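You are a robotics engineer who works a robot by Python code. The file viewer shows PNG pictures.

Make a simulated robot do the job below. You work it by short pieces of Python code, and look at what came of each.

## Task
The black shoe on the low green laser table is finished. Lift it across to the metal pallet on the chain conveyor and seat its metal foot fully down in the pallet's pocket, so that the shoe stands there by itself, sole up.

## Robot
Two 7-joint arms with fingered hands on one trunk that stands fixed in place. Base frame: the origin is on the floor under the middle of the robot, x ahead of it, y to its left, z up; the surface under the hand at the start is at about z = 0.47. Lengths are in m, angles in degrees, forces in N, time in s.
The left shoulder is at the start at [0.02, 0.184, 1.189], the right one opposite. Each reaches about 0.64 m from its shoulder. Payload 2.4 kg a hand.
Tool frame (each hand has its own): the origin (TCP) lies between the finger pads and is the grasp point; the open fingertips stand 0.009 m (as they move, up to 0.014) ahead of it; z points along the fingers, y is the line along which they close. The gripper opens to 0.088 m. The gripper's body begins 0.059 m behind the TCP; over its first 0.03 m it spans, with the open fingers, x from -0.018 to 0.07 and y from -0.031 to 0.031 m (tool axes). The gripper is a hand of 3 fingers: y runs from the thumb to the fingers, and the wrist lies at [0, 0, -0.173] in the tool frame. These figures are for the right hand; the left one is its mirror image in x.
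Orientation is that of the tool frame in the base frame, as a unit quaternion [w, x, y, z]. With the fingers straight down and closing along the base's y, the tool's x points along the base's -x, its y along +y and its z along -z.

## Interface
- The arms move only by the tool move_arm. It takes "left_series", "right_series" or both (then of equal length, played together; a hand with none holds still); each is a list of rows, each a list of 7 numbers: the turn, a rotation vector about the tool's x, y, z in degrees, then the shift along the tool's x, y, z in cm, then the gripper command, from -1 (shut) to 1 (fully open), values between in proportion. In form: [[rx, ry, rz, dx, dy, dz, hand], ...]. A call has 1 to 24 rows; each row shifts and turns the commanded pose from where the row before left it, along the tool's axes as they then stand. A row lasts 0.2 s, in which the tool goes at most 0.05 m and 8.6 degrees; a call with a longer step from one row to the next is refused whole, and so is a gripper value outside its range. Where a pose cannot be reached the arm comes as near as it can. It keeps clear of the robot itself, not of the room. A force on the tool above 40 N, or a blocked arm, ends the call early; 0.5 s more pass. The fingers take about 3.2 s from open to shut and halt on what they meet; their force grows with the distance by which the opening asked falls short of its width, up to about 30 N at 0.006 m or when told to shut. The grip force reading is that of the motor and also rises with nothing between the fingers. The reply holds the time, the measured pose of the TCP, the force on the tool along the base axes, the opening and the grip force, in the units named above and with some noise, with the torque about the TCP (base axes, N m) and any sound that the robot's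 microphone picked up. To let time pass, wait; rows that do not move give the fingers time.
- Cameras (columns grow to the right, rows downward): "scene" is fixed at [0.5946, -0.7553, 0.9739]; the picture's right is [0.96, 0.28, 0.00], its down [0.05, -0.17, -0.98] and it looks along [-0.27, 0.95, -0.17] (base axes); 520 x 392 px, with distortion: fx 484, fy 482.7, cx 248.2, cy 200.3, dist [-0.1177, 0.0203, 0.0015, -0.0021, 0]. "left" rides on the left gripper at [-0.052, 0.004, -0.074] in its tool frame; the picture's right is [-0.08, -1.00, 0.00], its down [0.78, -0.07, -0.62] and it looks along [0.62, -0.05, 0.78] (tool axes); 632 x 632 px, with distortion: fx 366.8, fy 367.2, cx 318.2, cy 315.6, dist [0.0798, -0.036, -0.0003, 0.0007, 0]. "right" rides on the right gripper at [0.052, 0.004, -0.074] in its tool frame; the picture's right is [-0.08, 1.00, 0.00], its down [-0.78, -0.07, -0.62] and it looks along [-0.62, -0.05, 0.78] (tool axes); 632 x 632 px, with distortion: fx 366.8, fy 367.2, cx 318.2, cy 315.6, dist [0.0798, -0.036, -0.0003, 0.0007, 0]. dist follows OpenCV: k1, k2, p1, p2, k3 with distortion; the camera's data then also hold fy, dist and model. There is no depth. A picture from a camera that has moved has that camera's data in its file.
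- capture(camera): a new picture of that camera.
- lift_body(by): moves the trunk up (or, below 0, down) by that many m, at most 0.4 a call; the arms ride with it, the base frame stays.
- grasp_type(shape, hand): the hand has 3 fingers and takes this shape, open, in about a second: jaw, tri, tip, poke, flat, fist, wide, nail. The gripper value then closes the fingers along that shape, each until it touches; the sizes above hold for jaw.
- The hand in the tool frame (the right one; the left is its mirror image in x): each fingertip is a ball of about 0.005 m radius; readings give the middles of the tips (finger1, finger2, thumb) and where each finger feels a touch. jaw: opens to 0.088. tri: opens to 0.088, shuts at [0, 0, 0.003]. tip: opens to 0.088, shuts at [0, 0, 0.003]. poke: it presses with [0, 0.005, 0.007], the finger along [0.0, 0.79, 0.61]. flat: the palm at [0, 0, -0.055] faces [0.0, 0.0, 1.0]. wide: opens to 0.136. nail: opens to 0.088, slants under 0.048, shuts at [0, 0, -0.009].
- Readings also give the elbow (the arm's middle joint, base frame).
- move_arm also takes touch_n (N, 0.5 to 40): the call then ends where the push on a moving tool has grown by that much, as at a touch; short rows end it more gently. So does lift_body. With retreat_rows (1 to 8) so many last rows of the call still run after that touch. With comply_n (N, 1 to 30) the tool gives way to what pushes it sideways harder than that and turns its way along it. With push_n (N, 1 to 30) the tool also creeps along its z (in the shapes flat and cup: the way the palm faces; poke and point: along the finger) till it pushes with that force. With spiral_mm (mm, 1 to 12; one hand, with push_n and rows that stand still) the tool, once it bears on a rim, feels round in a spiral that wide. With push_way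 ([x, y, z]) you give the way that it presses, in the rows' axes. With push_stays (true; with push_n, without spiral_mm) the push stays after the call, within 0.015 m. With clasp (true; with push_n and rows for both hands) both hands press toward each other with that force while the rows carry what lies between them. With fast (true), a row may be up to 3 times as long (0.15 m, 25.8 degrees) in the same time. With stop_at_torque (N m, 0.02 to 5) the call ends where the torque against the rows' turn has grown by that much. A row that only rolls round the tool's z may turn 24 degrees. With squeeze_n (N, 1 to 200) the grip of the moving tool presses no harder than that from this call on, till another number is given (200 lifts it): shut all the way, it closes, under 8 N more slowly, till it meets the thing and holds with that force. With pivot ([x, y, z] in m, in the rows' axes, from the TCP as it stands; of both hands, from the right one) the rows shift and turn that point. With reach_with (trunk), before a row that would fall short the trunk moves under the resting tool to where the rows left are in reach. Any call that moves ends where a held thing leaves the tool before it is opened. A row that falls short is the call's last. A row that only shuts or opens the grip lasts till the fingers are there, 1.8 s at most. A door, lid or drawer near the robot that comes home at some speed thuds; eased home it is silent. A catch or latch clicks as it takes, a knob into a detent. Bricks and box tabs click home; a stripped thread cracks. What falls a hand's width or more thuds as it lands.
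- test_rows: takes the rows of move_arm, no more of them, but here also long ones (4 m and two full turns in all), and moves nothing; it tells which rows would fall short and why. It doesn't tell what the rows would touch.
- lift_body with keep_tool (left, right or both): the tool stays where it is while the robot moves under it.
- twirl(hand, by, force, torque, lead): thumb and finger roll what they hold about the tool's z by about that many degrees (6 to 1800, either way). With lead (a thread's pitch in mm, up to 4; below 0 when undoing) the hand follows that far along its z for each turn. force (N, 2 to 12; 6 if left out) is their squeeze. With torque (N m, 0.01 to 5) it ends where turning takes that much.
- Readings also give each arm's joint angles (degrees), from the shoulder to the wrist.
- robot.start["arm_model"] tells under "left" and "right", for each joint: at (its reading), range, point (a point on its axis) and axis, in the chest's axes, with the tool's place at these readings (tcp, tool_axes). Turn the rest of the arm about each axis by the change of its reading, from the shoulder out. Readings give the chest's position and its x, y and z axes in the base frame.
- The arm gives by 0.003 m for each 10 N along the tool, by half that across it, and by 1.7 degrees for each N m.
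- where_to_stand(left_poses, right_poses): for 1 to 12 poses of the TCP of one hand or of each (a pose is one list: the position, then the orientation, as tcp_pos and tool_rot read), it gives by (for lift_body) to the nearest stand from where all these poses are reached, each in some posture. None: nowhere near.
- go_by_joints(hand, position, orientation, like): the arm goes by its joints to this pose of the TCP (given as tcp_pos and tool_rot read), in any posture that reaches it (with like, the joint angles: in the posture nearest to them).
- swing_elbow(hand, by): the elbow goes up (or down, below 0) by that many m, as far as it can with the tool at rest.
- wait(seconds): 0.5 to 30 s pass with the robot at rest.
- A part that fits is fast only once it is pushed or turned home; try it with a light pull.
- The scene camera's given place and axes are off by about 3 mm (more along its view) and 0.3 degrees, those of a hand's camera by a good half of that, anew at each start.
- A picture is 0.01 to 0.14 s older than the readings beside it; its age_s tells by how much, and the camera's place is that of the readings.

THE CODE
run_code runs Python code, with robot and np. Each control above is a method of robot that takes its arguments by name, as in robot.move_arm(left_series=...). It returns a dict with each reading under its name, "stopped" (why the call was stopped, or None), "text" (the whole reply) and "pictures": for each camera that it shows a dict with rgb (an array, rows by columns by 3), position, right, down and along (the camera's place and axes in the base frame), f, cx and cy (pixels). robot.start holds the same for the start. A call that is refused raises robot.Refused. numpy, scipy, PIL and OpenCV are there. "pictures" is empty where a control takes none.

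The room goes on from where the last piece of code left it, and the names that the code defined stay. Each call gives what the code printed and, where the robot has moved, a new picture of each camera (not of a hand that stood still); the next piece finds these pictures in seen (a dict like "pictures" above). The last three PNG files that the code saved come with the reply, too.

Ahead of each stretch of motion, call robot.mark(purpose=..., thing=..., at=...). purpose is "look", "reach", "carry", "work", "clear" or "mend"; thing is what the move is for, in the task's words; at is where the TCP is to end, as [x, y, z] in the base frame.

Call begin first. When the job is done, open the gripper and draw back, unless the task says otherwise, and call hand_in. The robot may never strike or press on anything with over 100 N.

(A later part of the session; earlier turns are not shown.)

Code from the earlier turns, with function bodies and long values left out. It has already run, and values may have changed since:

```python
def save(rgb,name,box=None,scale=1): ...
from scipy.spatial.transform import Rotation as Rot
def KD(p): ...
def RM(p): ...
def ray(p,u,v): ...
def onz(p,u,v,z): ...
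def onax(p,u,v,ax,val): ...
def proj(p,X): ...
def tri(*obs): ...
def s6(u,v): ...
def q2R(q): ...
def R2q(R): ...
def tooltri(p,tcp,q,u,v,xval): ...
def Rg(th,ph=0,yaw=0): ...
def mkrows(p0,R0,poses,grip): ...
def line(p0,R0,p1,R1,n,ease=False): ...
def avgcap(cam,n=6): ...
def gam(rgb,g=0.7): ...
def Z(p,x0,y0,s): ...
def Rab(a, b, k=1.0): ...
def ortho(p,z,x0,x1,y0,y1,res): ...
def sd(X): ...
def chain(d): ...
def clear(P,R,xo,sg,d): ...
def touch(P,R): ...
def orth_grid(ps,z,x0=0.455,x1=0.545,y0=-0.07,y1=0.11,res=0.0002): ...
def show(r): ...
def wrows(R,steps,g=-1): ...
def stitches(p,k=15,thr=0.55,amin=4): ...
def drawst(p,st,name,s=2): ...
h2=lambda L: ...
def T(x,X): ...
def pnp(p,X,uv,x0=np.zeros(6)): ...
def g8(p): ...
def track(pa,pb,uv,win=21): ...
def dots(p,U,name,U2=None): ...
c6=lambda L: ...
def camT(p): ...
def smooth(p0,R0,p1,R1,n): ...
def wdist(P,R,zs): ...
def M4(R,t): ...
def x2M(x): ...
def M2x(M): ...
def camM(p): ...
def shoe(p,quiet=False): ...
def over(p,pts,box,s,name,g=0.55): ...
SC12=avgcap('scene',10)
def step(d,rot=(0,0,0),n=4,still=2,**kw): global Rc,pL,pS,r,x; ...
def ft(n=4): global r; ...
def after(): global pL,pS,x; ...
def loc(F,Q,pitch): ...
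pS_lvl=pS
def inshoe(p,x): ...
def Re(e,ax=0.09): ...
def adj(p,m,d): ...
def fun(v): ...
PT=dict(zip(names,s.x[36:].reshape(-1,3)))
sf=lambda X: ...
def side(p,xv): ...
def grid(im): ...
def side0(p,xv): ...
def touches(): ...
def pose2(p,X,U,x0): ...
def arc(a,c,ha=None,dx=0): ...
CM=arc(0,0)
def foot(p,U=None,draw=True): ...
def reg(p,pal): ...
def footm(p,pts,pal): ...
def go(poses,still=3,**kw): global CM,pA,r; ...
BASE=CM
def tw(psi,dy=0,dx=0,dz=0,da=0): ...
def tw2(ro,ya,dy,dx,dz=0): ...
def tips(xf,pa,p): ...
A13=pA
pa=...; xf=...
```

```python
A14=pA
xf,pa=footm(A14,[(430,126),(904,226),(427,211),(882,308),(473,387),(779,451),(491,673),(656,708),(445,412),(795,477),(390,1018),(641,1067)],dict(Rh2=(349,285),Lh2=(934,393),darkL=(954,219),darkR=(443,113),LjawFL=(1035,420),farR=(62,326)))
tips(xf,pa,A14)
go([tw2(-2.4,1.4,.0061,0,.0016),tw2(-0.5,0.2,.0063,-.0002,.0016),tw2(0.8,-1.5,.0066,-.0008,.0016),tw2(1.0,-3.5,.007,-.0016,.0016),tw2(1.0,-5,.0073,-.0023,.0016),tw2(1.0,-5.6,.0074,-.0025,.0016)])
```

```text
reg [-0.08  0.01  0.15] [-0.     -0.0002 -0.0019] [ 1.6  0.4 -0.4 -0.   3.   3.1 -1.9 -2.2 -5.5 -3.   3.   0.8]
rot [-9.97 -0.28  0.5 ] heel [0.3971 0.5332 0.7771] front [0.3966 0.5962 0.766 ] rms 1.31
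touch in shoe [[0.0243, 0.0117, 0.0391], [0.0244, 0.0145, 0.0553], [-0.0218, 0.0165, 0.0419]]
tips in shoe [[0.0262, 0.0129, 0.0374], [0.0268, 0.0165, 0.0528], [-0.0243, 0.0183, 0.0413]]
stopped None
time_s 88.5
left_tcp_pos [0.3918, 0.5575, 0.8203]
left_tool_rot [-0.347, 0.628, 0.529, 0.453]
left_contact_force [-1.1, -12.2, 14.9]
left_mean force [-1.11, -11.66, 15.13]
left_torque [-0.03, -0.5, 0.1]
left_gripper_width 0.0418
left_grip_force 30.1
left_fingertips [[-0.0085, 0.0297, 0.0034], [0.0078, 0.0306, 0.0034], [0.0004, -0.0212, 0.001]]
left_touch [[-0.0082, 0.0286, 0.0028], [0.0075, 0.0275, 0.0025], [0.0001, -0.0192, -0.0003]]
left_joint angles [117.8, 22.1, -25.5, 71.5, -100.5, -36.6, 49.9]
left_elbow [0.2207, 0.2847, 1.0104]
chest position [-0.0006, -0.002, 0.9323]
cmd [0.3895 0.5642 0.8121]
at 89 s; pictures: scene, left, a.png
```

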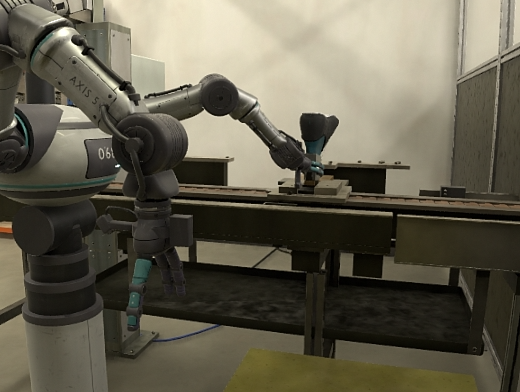

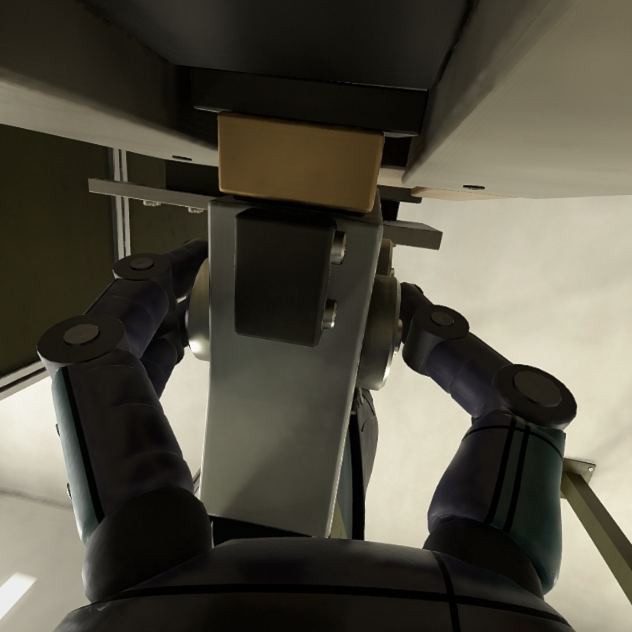

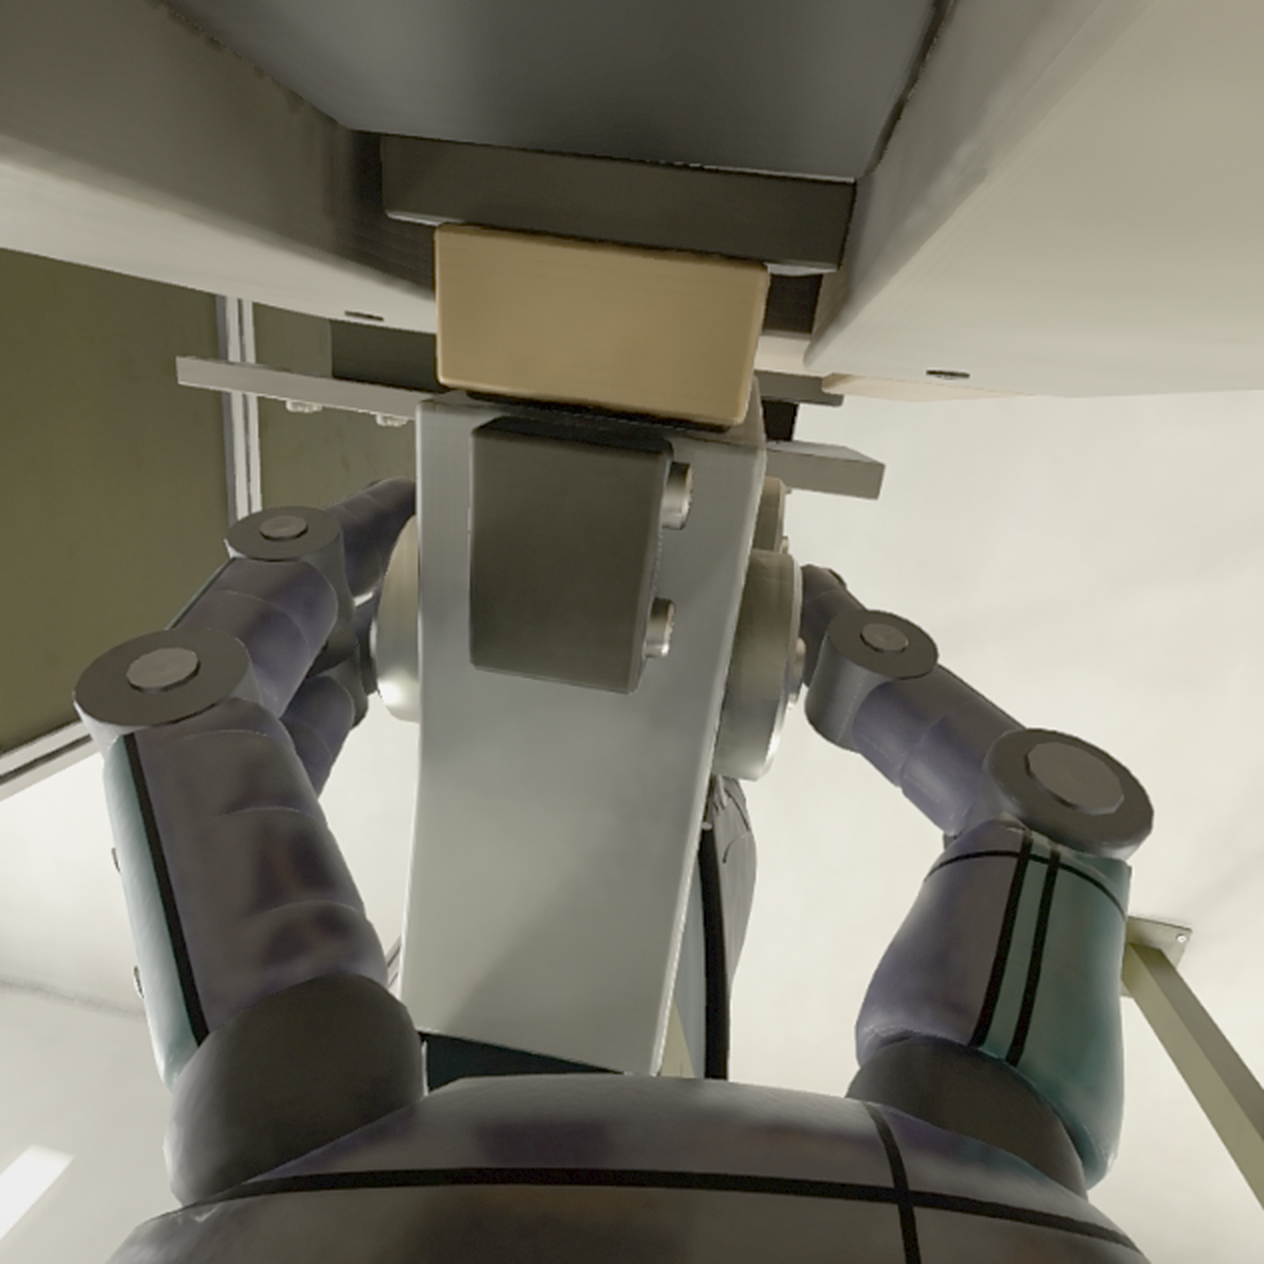

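```python
A15=pA
xf,pa=footm(A15,[None,None,(386,214),(838,272),(437,384),(747,428),(470,666),(636,694),(416,403),(765,451),(399,1025),(657,1075)],dict(Rh2=(364,316),Lh2=(948,374),darkL=(868,177),darkR=(347,128),LjawFL=(1065,397),farR=(177,383)))
tips(xf,pa,A15);print('lens',pa['position'])
go([tw2(0,-4.8,.0074,-.0025,.0015),tw2(-2,-3.7,.0074,-.0024,.0013),tw2(-3.3,-2.2,.0075,-.002,.001),tw2(-3.6,-0.5,.0076,-.0014,.0006),tw2(-3.6,0.9,.0074,-.0008,0),tw2(-3,0.8,.0064,-.0008,-.0007),tw2(-2.2,-.3,.0048,-.0011,-.0012),tw2(-1.6,-1.2,.0034,-.0013,-.0015),tw2(-1.5,-1.5,.003,-.0013,-.0016)])
```

```text
reg [-0.33 -0.01  0.34] [ 0.0004  0.0004 -0.0023] [-0.7 -0.3 -2.4  0.4 -0.9  2.6  1.  -2.4  3.8 -1.9 -0.4  1.4]
rot [-8.93  0.02 -2.59] heel [0.3939 0.5345 0.7761] front [0.3968 0.5977 0.7662] rms 1.08
touch in shoe [[0.0259, 0.0129, 0.0369], [0.0251, 0.016, 0.0523], [-0.0216, 0.0192, 0.0449]]
tips in shoe [[0.026, 0.0123, 0.035], [0.0272, 0.0156, 0.0509], [-0.0245, 0.0197, 0.0433]]
lens [0.3789 0.4686 0.793 ]
stopped None
time_s 91.0
left_tcp_pos [0.3942, 0.5552, 0.8153]
left_tool_rot [-0.352, 0.603, 0.556, 0.451]
left_contact_force [-0.3, -9.6, 12.2]
left_mean force [0.44, -9.28, 11.7]
left_torque [0.07, -0.17, -0.17]
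left_gripper_width 0.0419
left_grip_force 29.7
left_fingertips [[-0.0085, 0.0297, 0.0034], [0.0078, 0.0306, 0.0034], [0.0004, -0.0212, 0.001]]
left_touch [[-0.0067, 0.0275, 0.0016], [0.0077, 0.0292, 0.002], [0.0001, -0.0187, -0.0004]]
left_joint angles [115.8, 21.9, -23.5, 68.4, -95.0, -40.0, 48.2]
left_elbow [0.2264, 0.2852, 1.0051]
chest position [-0.0, -0.0022, 0.9317]
cmd [0.3907 0.5598 0.8089]
at 91 s; pictures: scene, left, a.png
```

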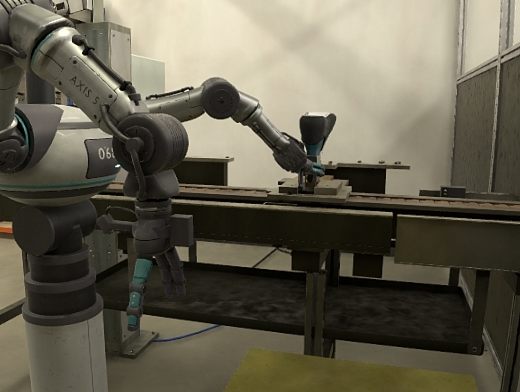

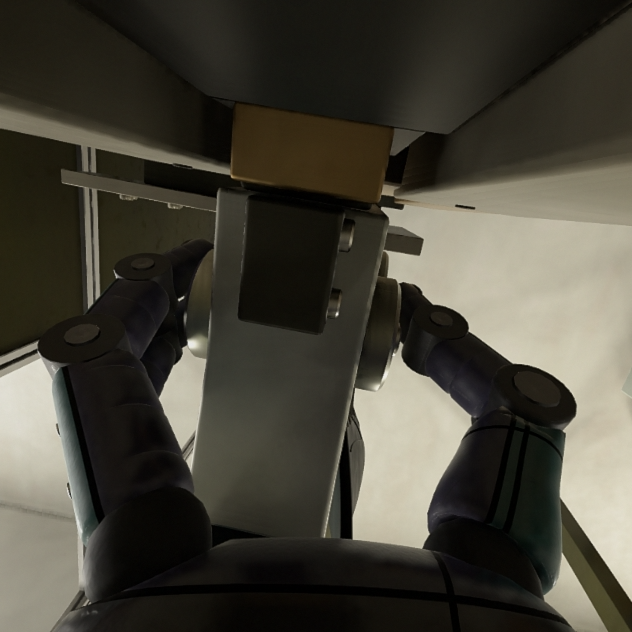

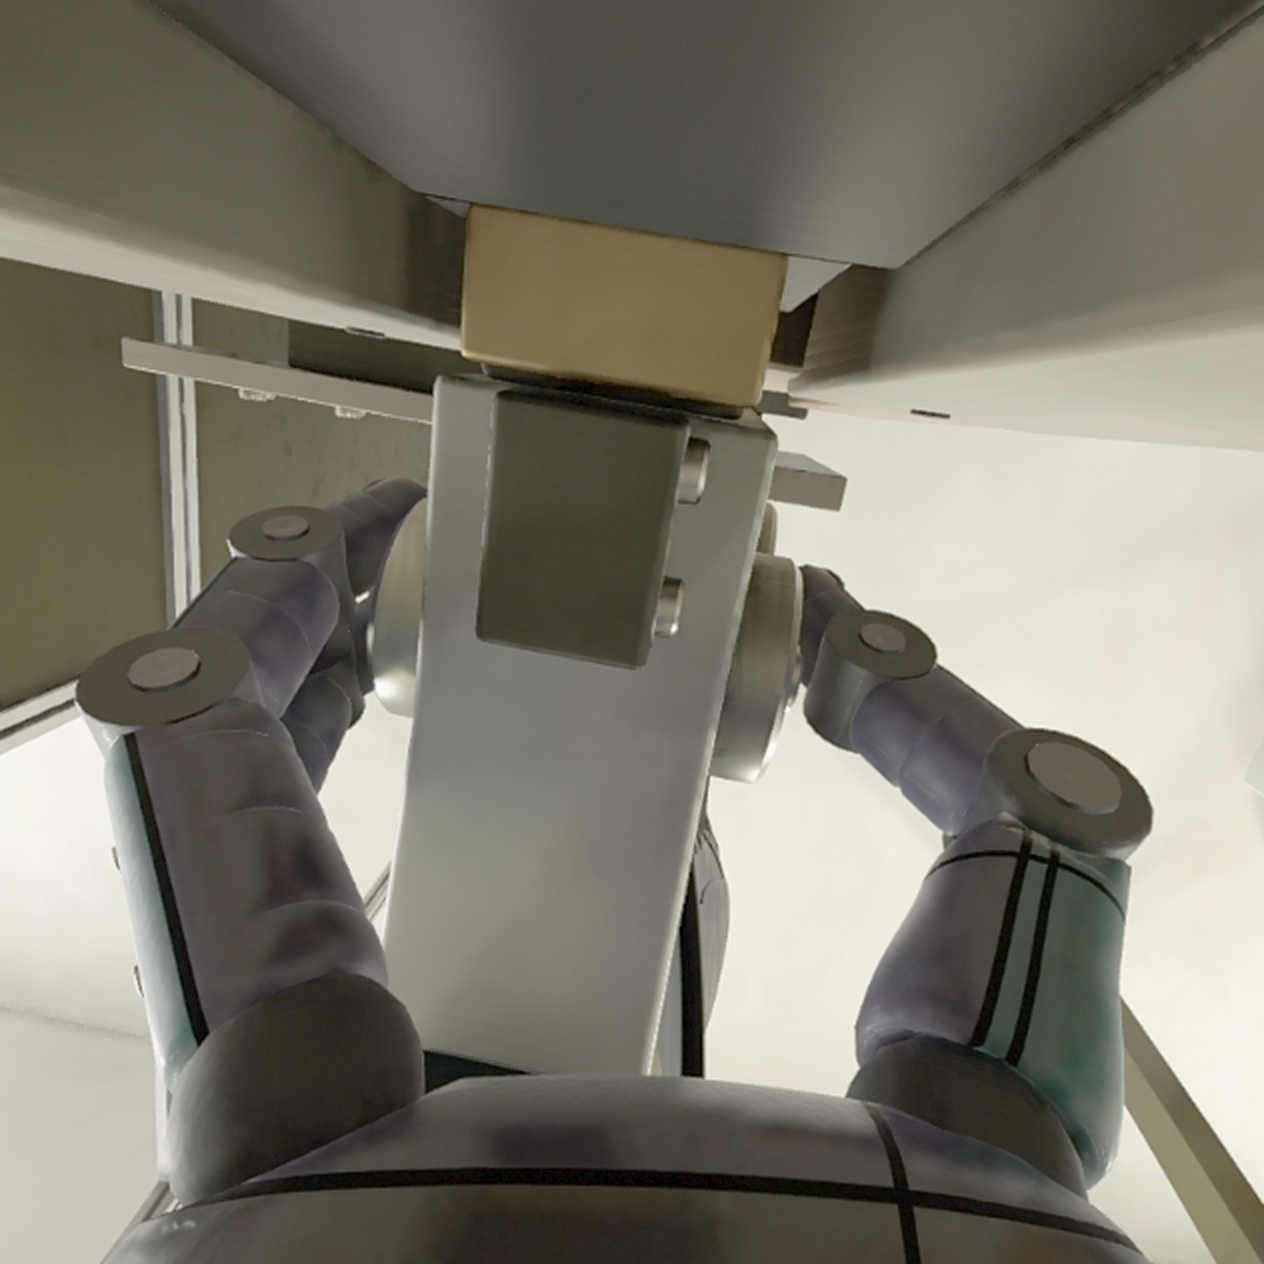

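```python
A16=pA
xf,pa=footm(A16,[None,None,None,None,(459,356),(760,409),(475,637),(646,671),(436,376),(778,430),None,None],dict(Rh2=(365,333),Lh2=(930,413),darkL=(897,269),darkR=(416,192),farR=(122,366)))
tips(xf,pa,A16);print('lens',pa['position'])
def tw3(ro,ya,dy,dx,dz,da): return (BASE[0]+[dx,dy,dz],Rot.from_rotvec([da,ro,ya],degrees=True)*BASE[1])
go([tw3(-1.5,-1.6,.0024,-.0012,-.0018,-.2),tw3(-1.6,-1.8,.0011,-.0011,-.0021,-.6),tw3(-1.8,-2.1,-.0005,-.001,-.0024,-1),tw3(-1.9,-2.4,-.0021,-.0009,-.0026,-1.3),tw3(-2,-2.5,-.0031,-.0008,-.0027,-1.5),tw3(-2,-2.5,-.0035,-.0008,-.0027,-1.5)])
```

```text
reg [0.02 0.28 0.3 ] [-0.0001 -0.0003 -0.002 ] [ 0.8 -1.1 -1.8 -0.8  1.1  2.  -0.6 -1.4  1.   1.1]
rot [-3.5  -0.37  1.95] heel [0.3968 0.5341 0.77  ] front [0.3946 0.5979 0.766 ] rms 0.61
touch in shoe [[0.0256, 0.013, 0.0393], [0.0273, 0.0173, 0.0531], [-0.0202, 0.021, 0.0436]]
tips in shoe [[0.0269, 0.0117, 0.0364], [0.0277, 0.0164, 0.052], [-0.0237, 0.0206, 0.0427]]
lens [0.3873 0.4641 0.7885]
stopped None
time_s 93.1
left_tcp_pos [0.3924, 0.5508, 0.8135]
left_tool_rot [-0.341, 0.611, 0.556, 0.449]
left_contact_force [1.6, 0.6, 8.3]
left_mean force [1.2, -1.86, 9.48]
left_torque [0.1, -0.13, -0.03]
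left_gripper_width 0.042
left_grip_force 29.7
left_fingertips [[-0.0085, 0.0297, 0.0034], [0.0078, 0.0306, 0.0034], [0.0004, -0.0212, 0.001]]
left_touch [[-0.0069, 0.028, 0.003], [0.0088, 0.029, 0.0022], [0.0003, -0.0196, 0.0005]]
left_joint angles [116.9, 21.5, -23.8, 70.5, -96.1, -38.6, 49.5]
left_elbow [0.2261, 0.2815, 1.0096]
chest position [0.0004, 0.0002, 0.9327]
cmd [0.3912 0.5533 0.8078]
at 93 s; pictures: scene, left, a.png
```

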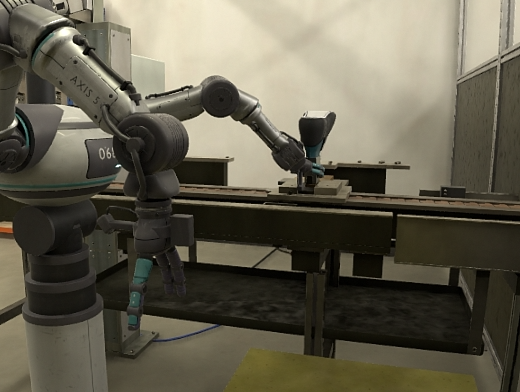

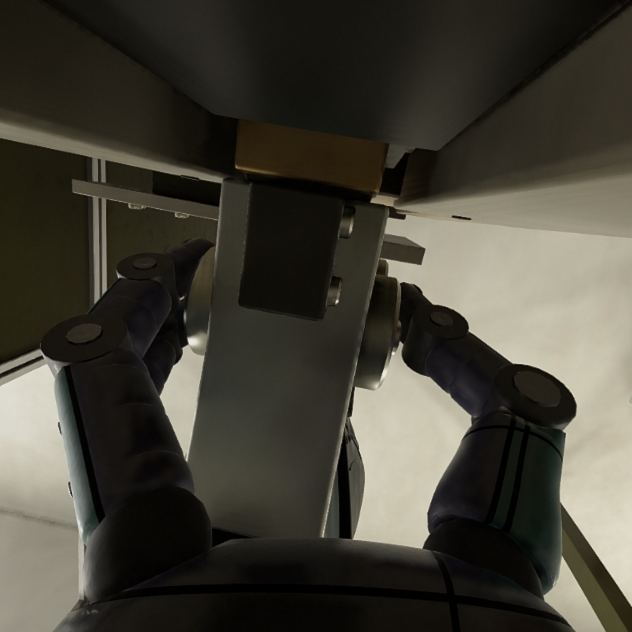

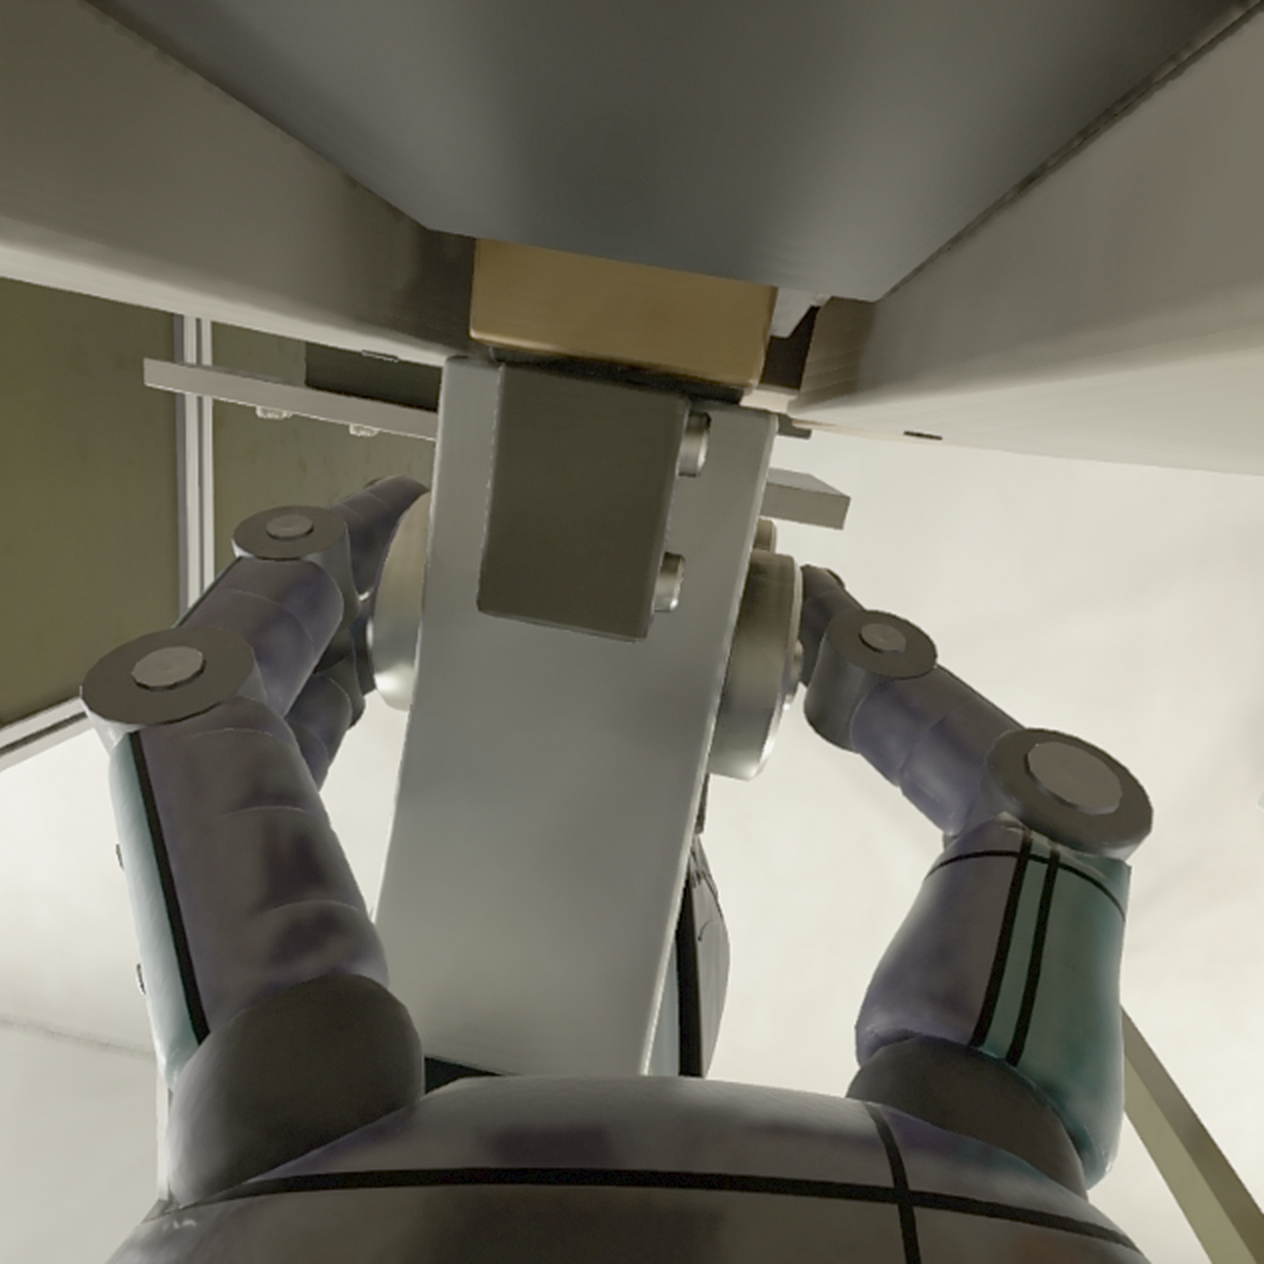

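```python
A17=pA
xf,pa=footm(A17,[None,None,None,None,(469,337),(760,386),(476,608),(649,641),(443,358),(777,412),None,None],dict(Rh2=(380,356),Lh2=(922,435),darkL=(877,303),darkR=(428,229),farR=(144,385)))
B17=avgcap('scene',10);save(gam(B17['rgb'],0.55),'a.png',(265,95,365,210),9)
```

```text
reg [0.01 0.13 0.22] [-0.0017  0.0002 -0.0025] [ 0.3 -1.  -1.2 -0.6  0.8  1.4 -0.4 -0.9  0.7  1. ]
rot [ 4.09 -0.66 -0.03] heel [0.3968 0.5359 0.7667] front [0.3968 0.5998 0.7713] rms 0.59
touch in shoe [[0.0226, 0.0138, 0.038], [0.0233, 0.0198, 0.0525], [-0.0248, 0.0215, 0.0416]]
at 93 s; pictures: a.png
```

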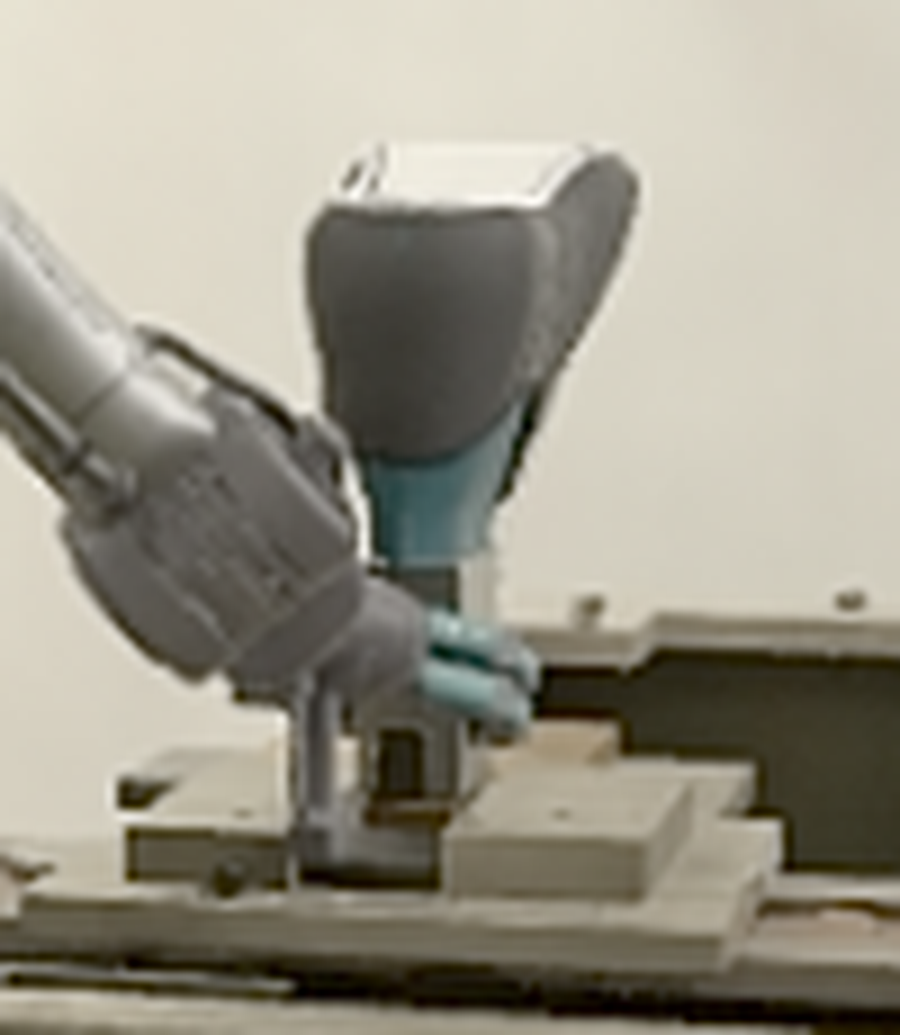

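```python
save(np.hstack([gam(p['rgb'],0.7)[98:200,292:342] for p in (SC12,pS_lvl,B17)]),'a.png',None,9)
for nm,p in (('SC12 -4.0',SC12),('lvl -0.4',pS_lvl),('now',B17)):
    g=np.asarray(p['rgb']).mean(2);print(nm);print(np.arange(100,124));print(g[100:124,308:316].mean(1).round().astype(int));print(g[100:124,329:333].mean(1).round().astype(int))
    print(np.arange(140,162));print(np.asarray(p['rgb'])[140:162,309:313,0].mean(1).round().astype(int))
```

```text
SC12 -4.0
[100 101 102 103 104 105 106 107 108 109 110 111 112 113 114 115 116 117 118 119 120 121 122 123]
[197 162 139  51  34  38  38  37  35  33  30  28  27  26  25  24  23  23  23  23  23  23  23  22]
[201 235  80  68  65  65  62  55  55  52  49  47  45  44  46  51  66  83  93 113 134 157 180 184]
[140 141 142 143 144 145 146 147 148 149 150 151 152 153 154 155 156 157 158 159 160 161]
[32 34 42 53 60 63 65 67 70 72 74 76 77 76 75 75 76 75 73 72 72 67]
lvl -0.4
[100 101 102 103 104 105 106 107 108 109 110 111 112 113 114 115 116 117 118 119 120 121 122 123]
[ 90  71  49  49  89 131 175 197 201 210 201 198 200 200 145  49  32  37  37  34  32  30  28  26]
[191 192 191 191 190 190 189 189 198 191  83  57  59  59  62  65  56  54  55  49  50  49  50  54]
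[140 141 142 143 144 145 146 147 148 149 150 151 152 153 154 155 156 157 158 159 160 161]
[18 18 19  7 27 21 22 21 23 24 24 24 25 28 44 54 53 57 59 63 66 68]
now
[100 101 102 103 104 105 106 107 108 109 110 111 112 113 114 115 116 117 118 119 120 121 122 123]
[195 195 196 196 196 196 196 196 195 193 198 219 217 216 217 216 214 164  70  31  37  38  35  32]
[191 191 191 191 190 190 190 189 189 189 192 177 128  71  56  58  60  60  58  59  58  56  55  53]
[140 141 142 143 144 145 146 147 148 149 150 151 152 153 154 155 156 157 158 159 160 161]
[18 18 18 17 17 13  6 17 18 16 18 19 22 24 25 27 29 40 17 21 32 55]
at 93 s; pictures: a.png
```

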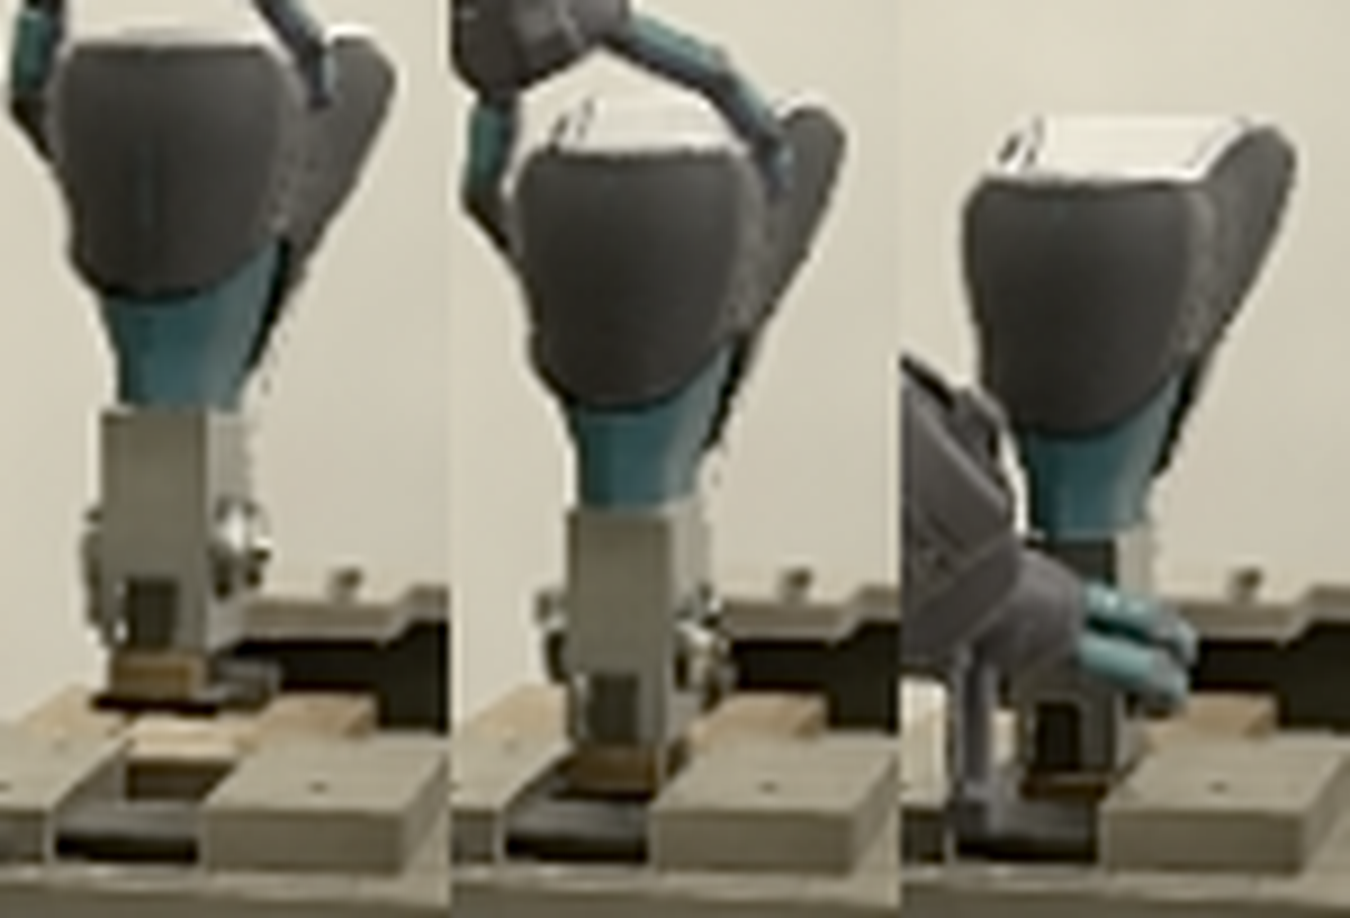

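```python
robot.mark(purpose='clear',thing='black shoe',at=[0.36,0.40,0.90])
poses=[tw3(-2,-2.5,-.004,-.0006,-.0017,-1.3),tw3(-2.2,-2.5,-.0047,-.0002,-.0003,-1),tw3(-2.3,-2.5,-.005,0,.0005,-.8),tw3(-2.3,-2.5,-.005,0,.001,-.8),tw3(-2.3,-2.5,-.0051,0,.0016,-.8),tw3(-2.3,-2.5,-.0052,.0005,.0023,-.8),tw3(-2.3,-2.5,-.0053,.001,.003,-.8),tw3(-2.3,-2.5,-.0055,.0015,.004,-.8),tw3(-2.3,-2.5,-.006,.002,.005,-.8)]
r=robot.move_arm(left_series=mkrows(*CM,poses,[-1,-1,-1]+[0.6]*6));CM=poses[-1];show(r)
B18=avgcap('scene',8);save(np.hstack([gam(p['rgb'],0.7)[98:200,282:342] for p in (B17,B18)]),'a.png',None,9)
```

```text
stopped None
time_s 96.4
left_tcp_pos [0.3938, 0.5502, 0.8147]
left_tool_rot [-0.342, 0.608, 0.558, 0.449]
left_contact_force [0.4, 0.8, 0.4]
left_torque [-0.01, 0.0, -0.01]
left_gripper_width 0.0718
left_grip_force 0.0
left_fingertips [[-0.0078, 0.0413, 0.0045], [0.0081, 0.0396, 0.0034], [0.0004, -0.0413, 0.0027]]
left_joint angles [117.3, 21.2, -23.7, 70.4, -95.1, -39.2, 48.7]
left_elbow [0.2266, 0.2798, 1.0132]
chest position [0.0012, 0.0004, 0.9325]
at 96 s; pictures: scene, left, a.png
```

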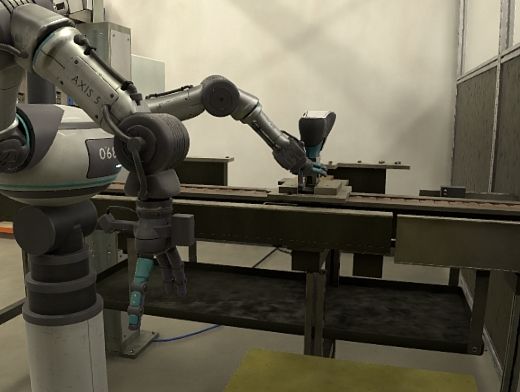

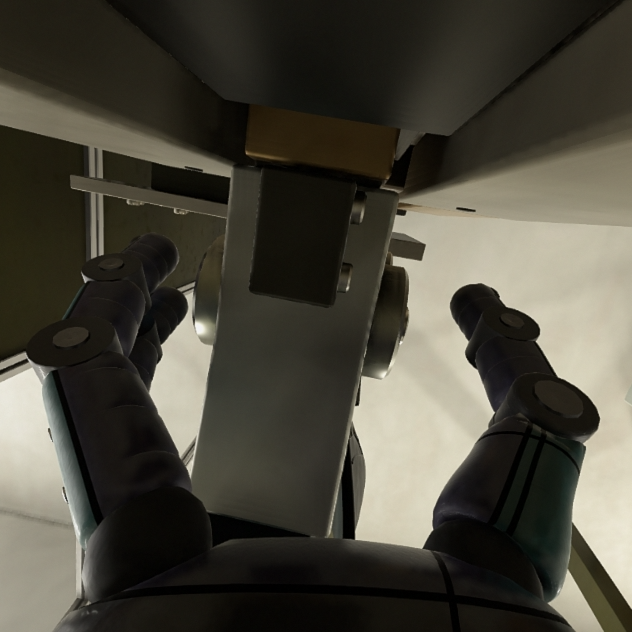

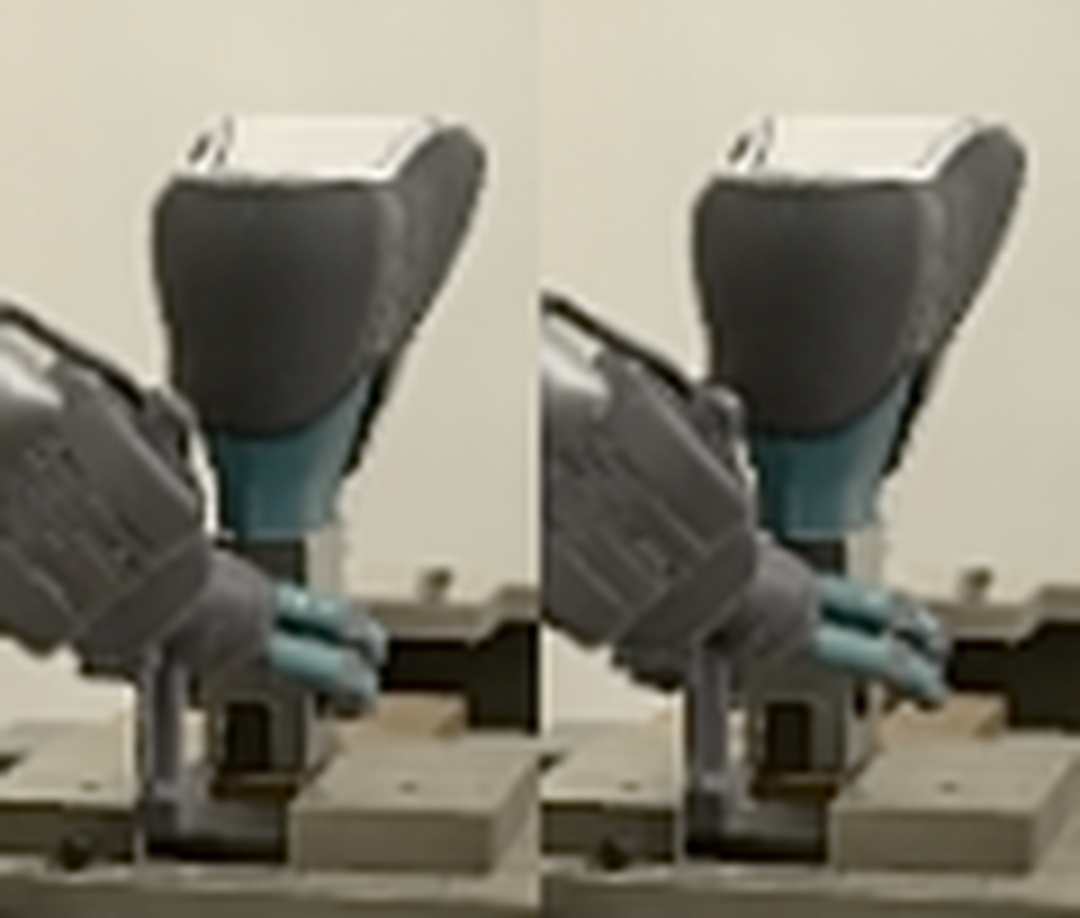

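```python
pm=np.array(r['left_tcp_pos']);Rm=q2R(r['left_tool_rot']);zt=Rm.apply([0,0,1])
pa_=pm-0.07*zt;pe=np.array([0.365,0.41,0.90]);Rend=Re(55,0.15)
poses=[(pm-d*zt,Rm) for d in (0.005,0.016,0.032,0.051,0.07)]
rv=(Rm.inv()*Rend).as_rotvec()
poses+=[(pa_+(pe-pa_)*t,Rm*Rot.from_rotvec(rv*u)) for t,u in [(.22,.12),(.44,.34),(.64,.58),(.81,.79),(.94,.94),(1,1)]]
rows=mkrows(pm,Rm,poses,[0.7,0.8,0.9]+[1]*8)
t=robot.test_rows(left_series=rows)['text'];print(t)
if t.startswith('every'):
    robot.mark(purpose='clear',thing='black shoe',at=pe.tolist())
    r=robot.move_arm(left_series=rows);show(r)
    r=robot.wait(seconds=1.5)
    A19=avgcap('left',6);B19=avgcap('scene',10)
    save(gam(A19['rgb'],0.55),'a.png',(170,100,470,400),4);save(np.hstack([gam(p['rgb'],0.6)[98:205,277:347] for p in (B18,B19)]),'b.png',None,9)
```

```text
every row is in reach
left fingertips at the last pose, as now bent (base frame): [[0.406, 0.402, 0.898], [0.405, 0.414, 0.908], [0.325, 0.415, 0.893]]
stopped None
time_s 99.1
left_tcp_pos [0.3656, 0.4082, 0.9007]
left_tool_rot [-0.161, 0.692, 0.653, 0.263]
left_contact_force [0.7, 0.0, 0.4]
left_torque [-0.01, 0.02, 0.01]
left_gripper_width 0.088
left_grip_force 0.1
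left_fingertips [[-0.0082, 0.049, 0.004], [0.0081, 0.05, 0.0026], [-0.0001, -0.0504, 0.0036]]
left_joint angles [155.3, 22.2, -7.0, 91.1, -60.9, -54.7, 12.6]
left_elbow [0.1357, 0.2768, 1.1226]
chest position [0.0005, 0.0006, 0.9347]
at 101 s; pictures: scene, left, a.png, b.png
```

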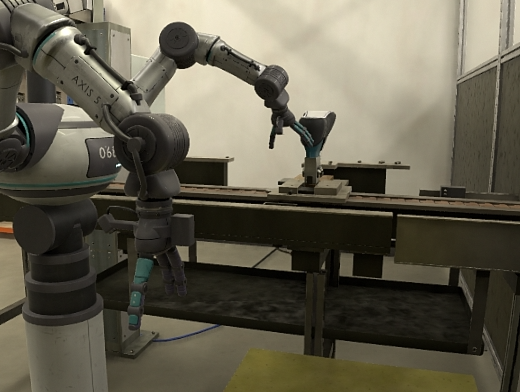

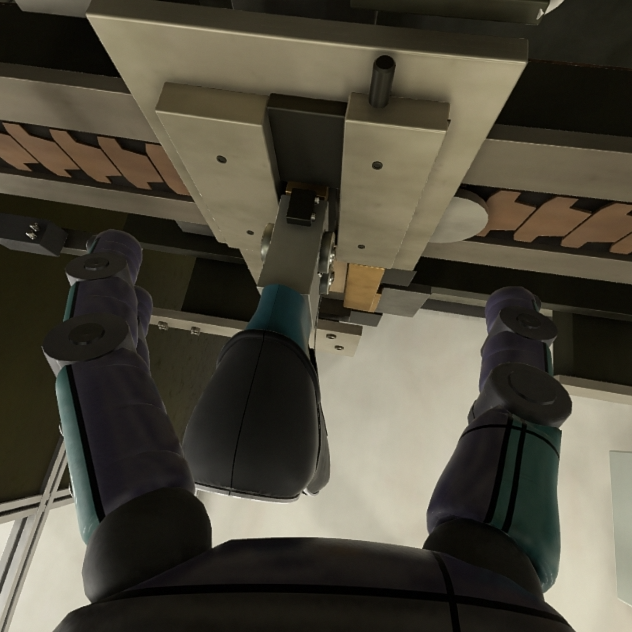

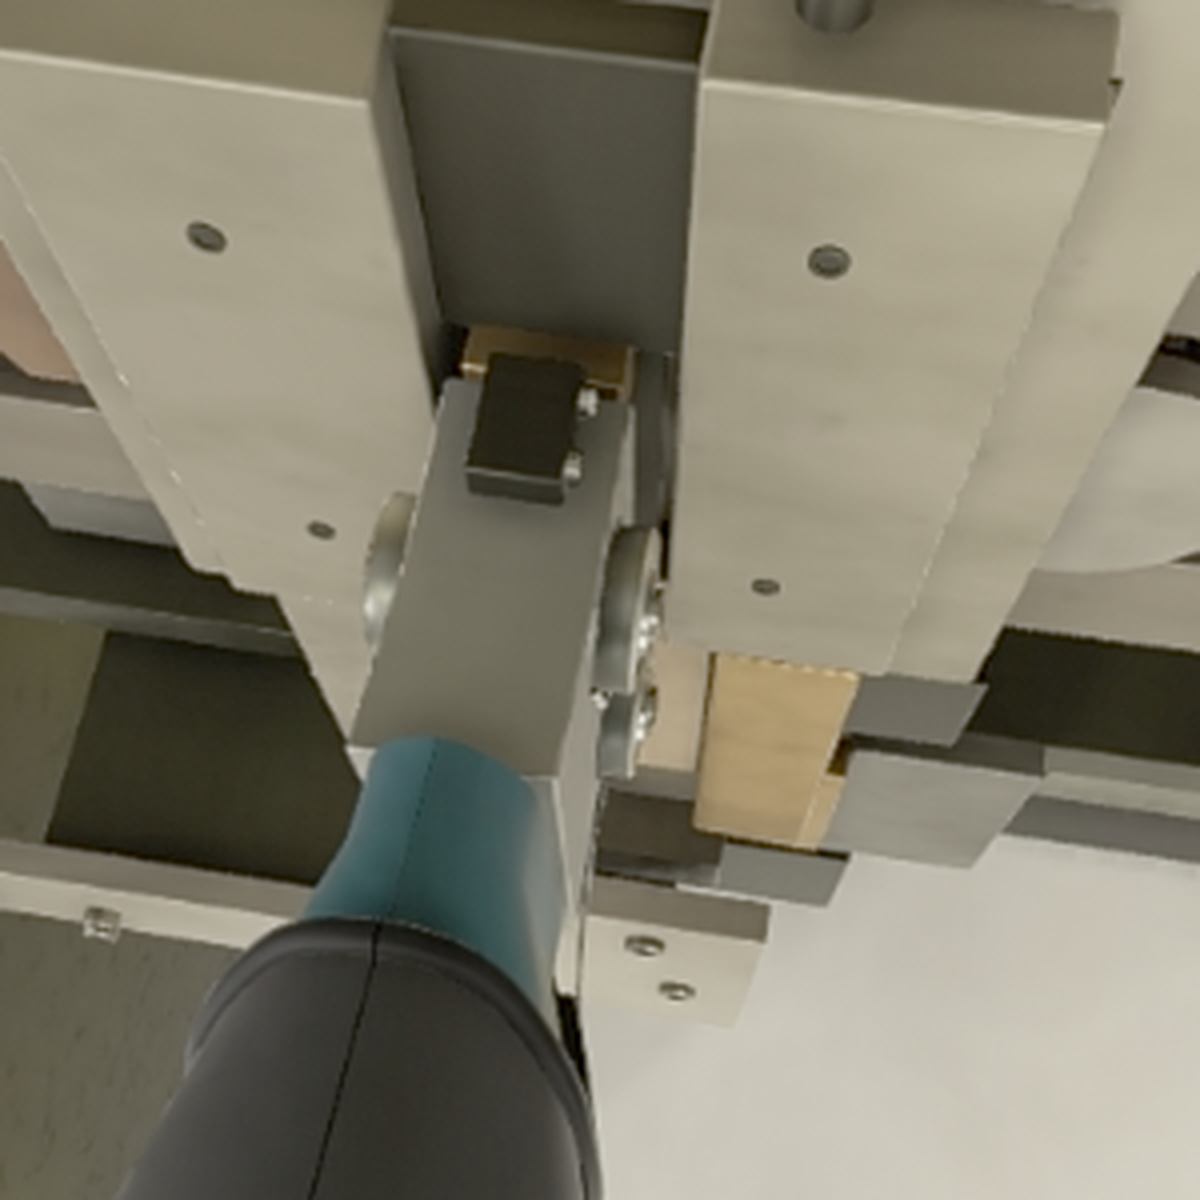

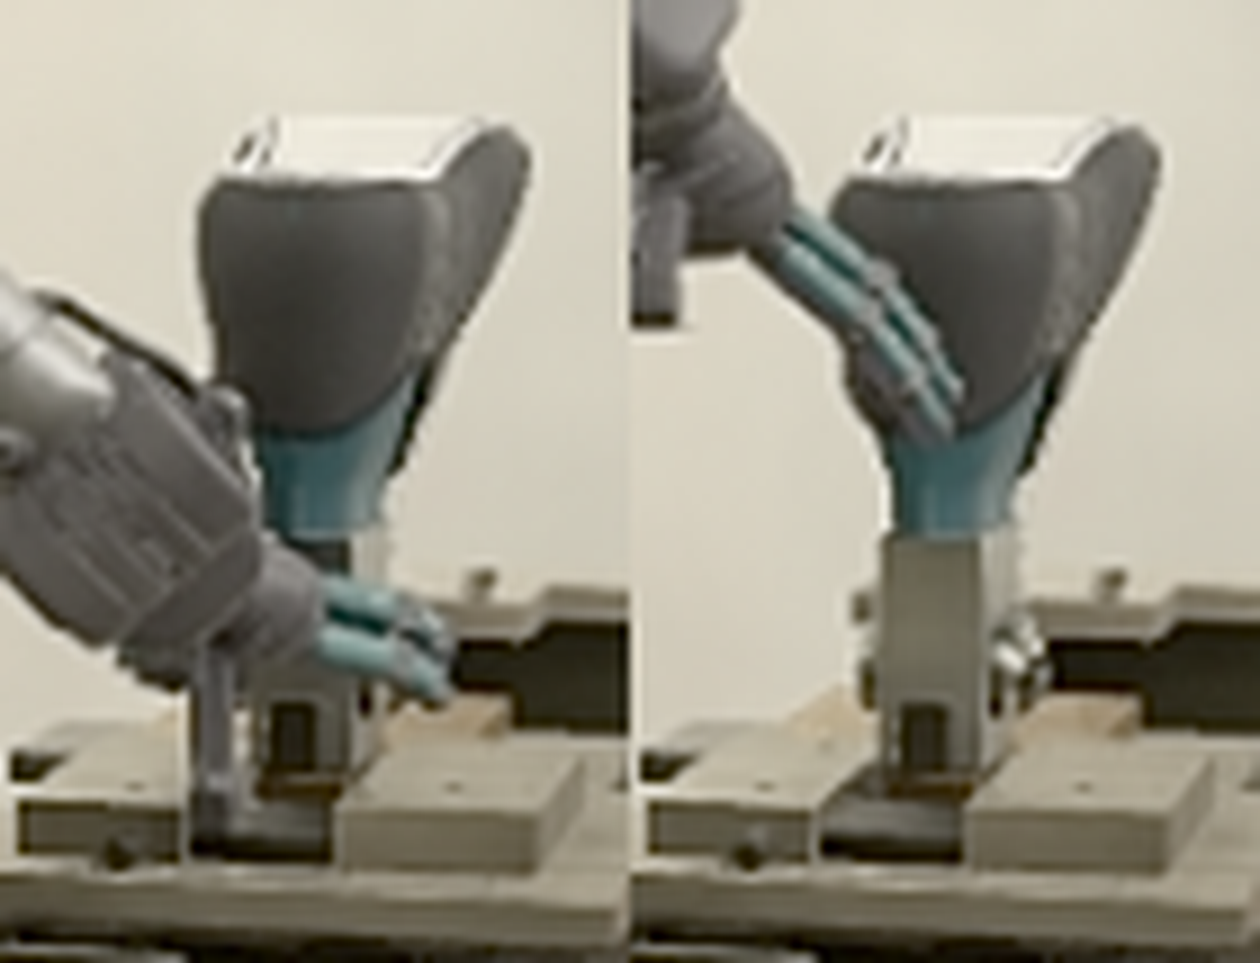

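```python
k=lambda u,v:(340+u/2,200+v/2)
xf,pa=footm(A19,[None,None,None,None,k(459,366),k(624,393),k(467,470),k(563,483),k(445,379),k(628,407),k(347,748),k(555,778)],dict(Rh1=k(207,237),Lh1=k(829,261),Rh2=k(321,529),Lh2=k(765,586),darkR=k(443,320),Rblock_nl=k(367,104),Lblock_nr=k(703,81),Lblock_nl=k(1107,125),LjawFL=k(888,675)))
print('floor',PT['stop_botR'][2],'pocket y',PT['darkR'][1],PT['stop_botR'][1],'hand',r['left_tcp_pos'],r['left_mean force'])
```

```text
reg [-0.   -0.05  0.04] [-0.0001  0.0009 -0.0022] [ 0.3  0.1 -0.1  0.4  0.3  0.4  0.4  0.3  0.4  0.5 -0.  -0.7  0.1  0.1 -0.3 -0.5 -1.  -0.6]
rot [ 0.42 -0.77 -1.1 ] heel [0.3975 0.5367 0.7666] front [0.3987 0.6007 0.7671] rms 0.44
touch in shoe []
floor 0.7677247510886197 pocket y 0.5330900317647167 0.6016694576798158 hand [0.3655, 0.4084, 0.9005] [0.15, 0.0, 0.03]
at 101 s; pictures: none, as the robot has not moved
```

Request:
hand_in()

```text
Handed in.
```

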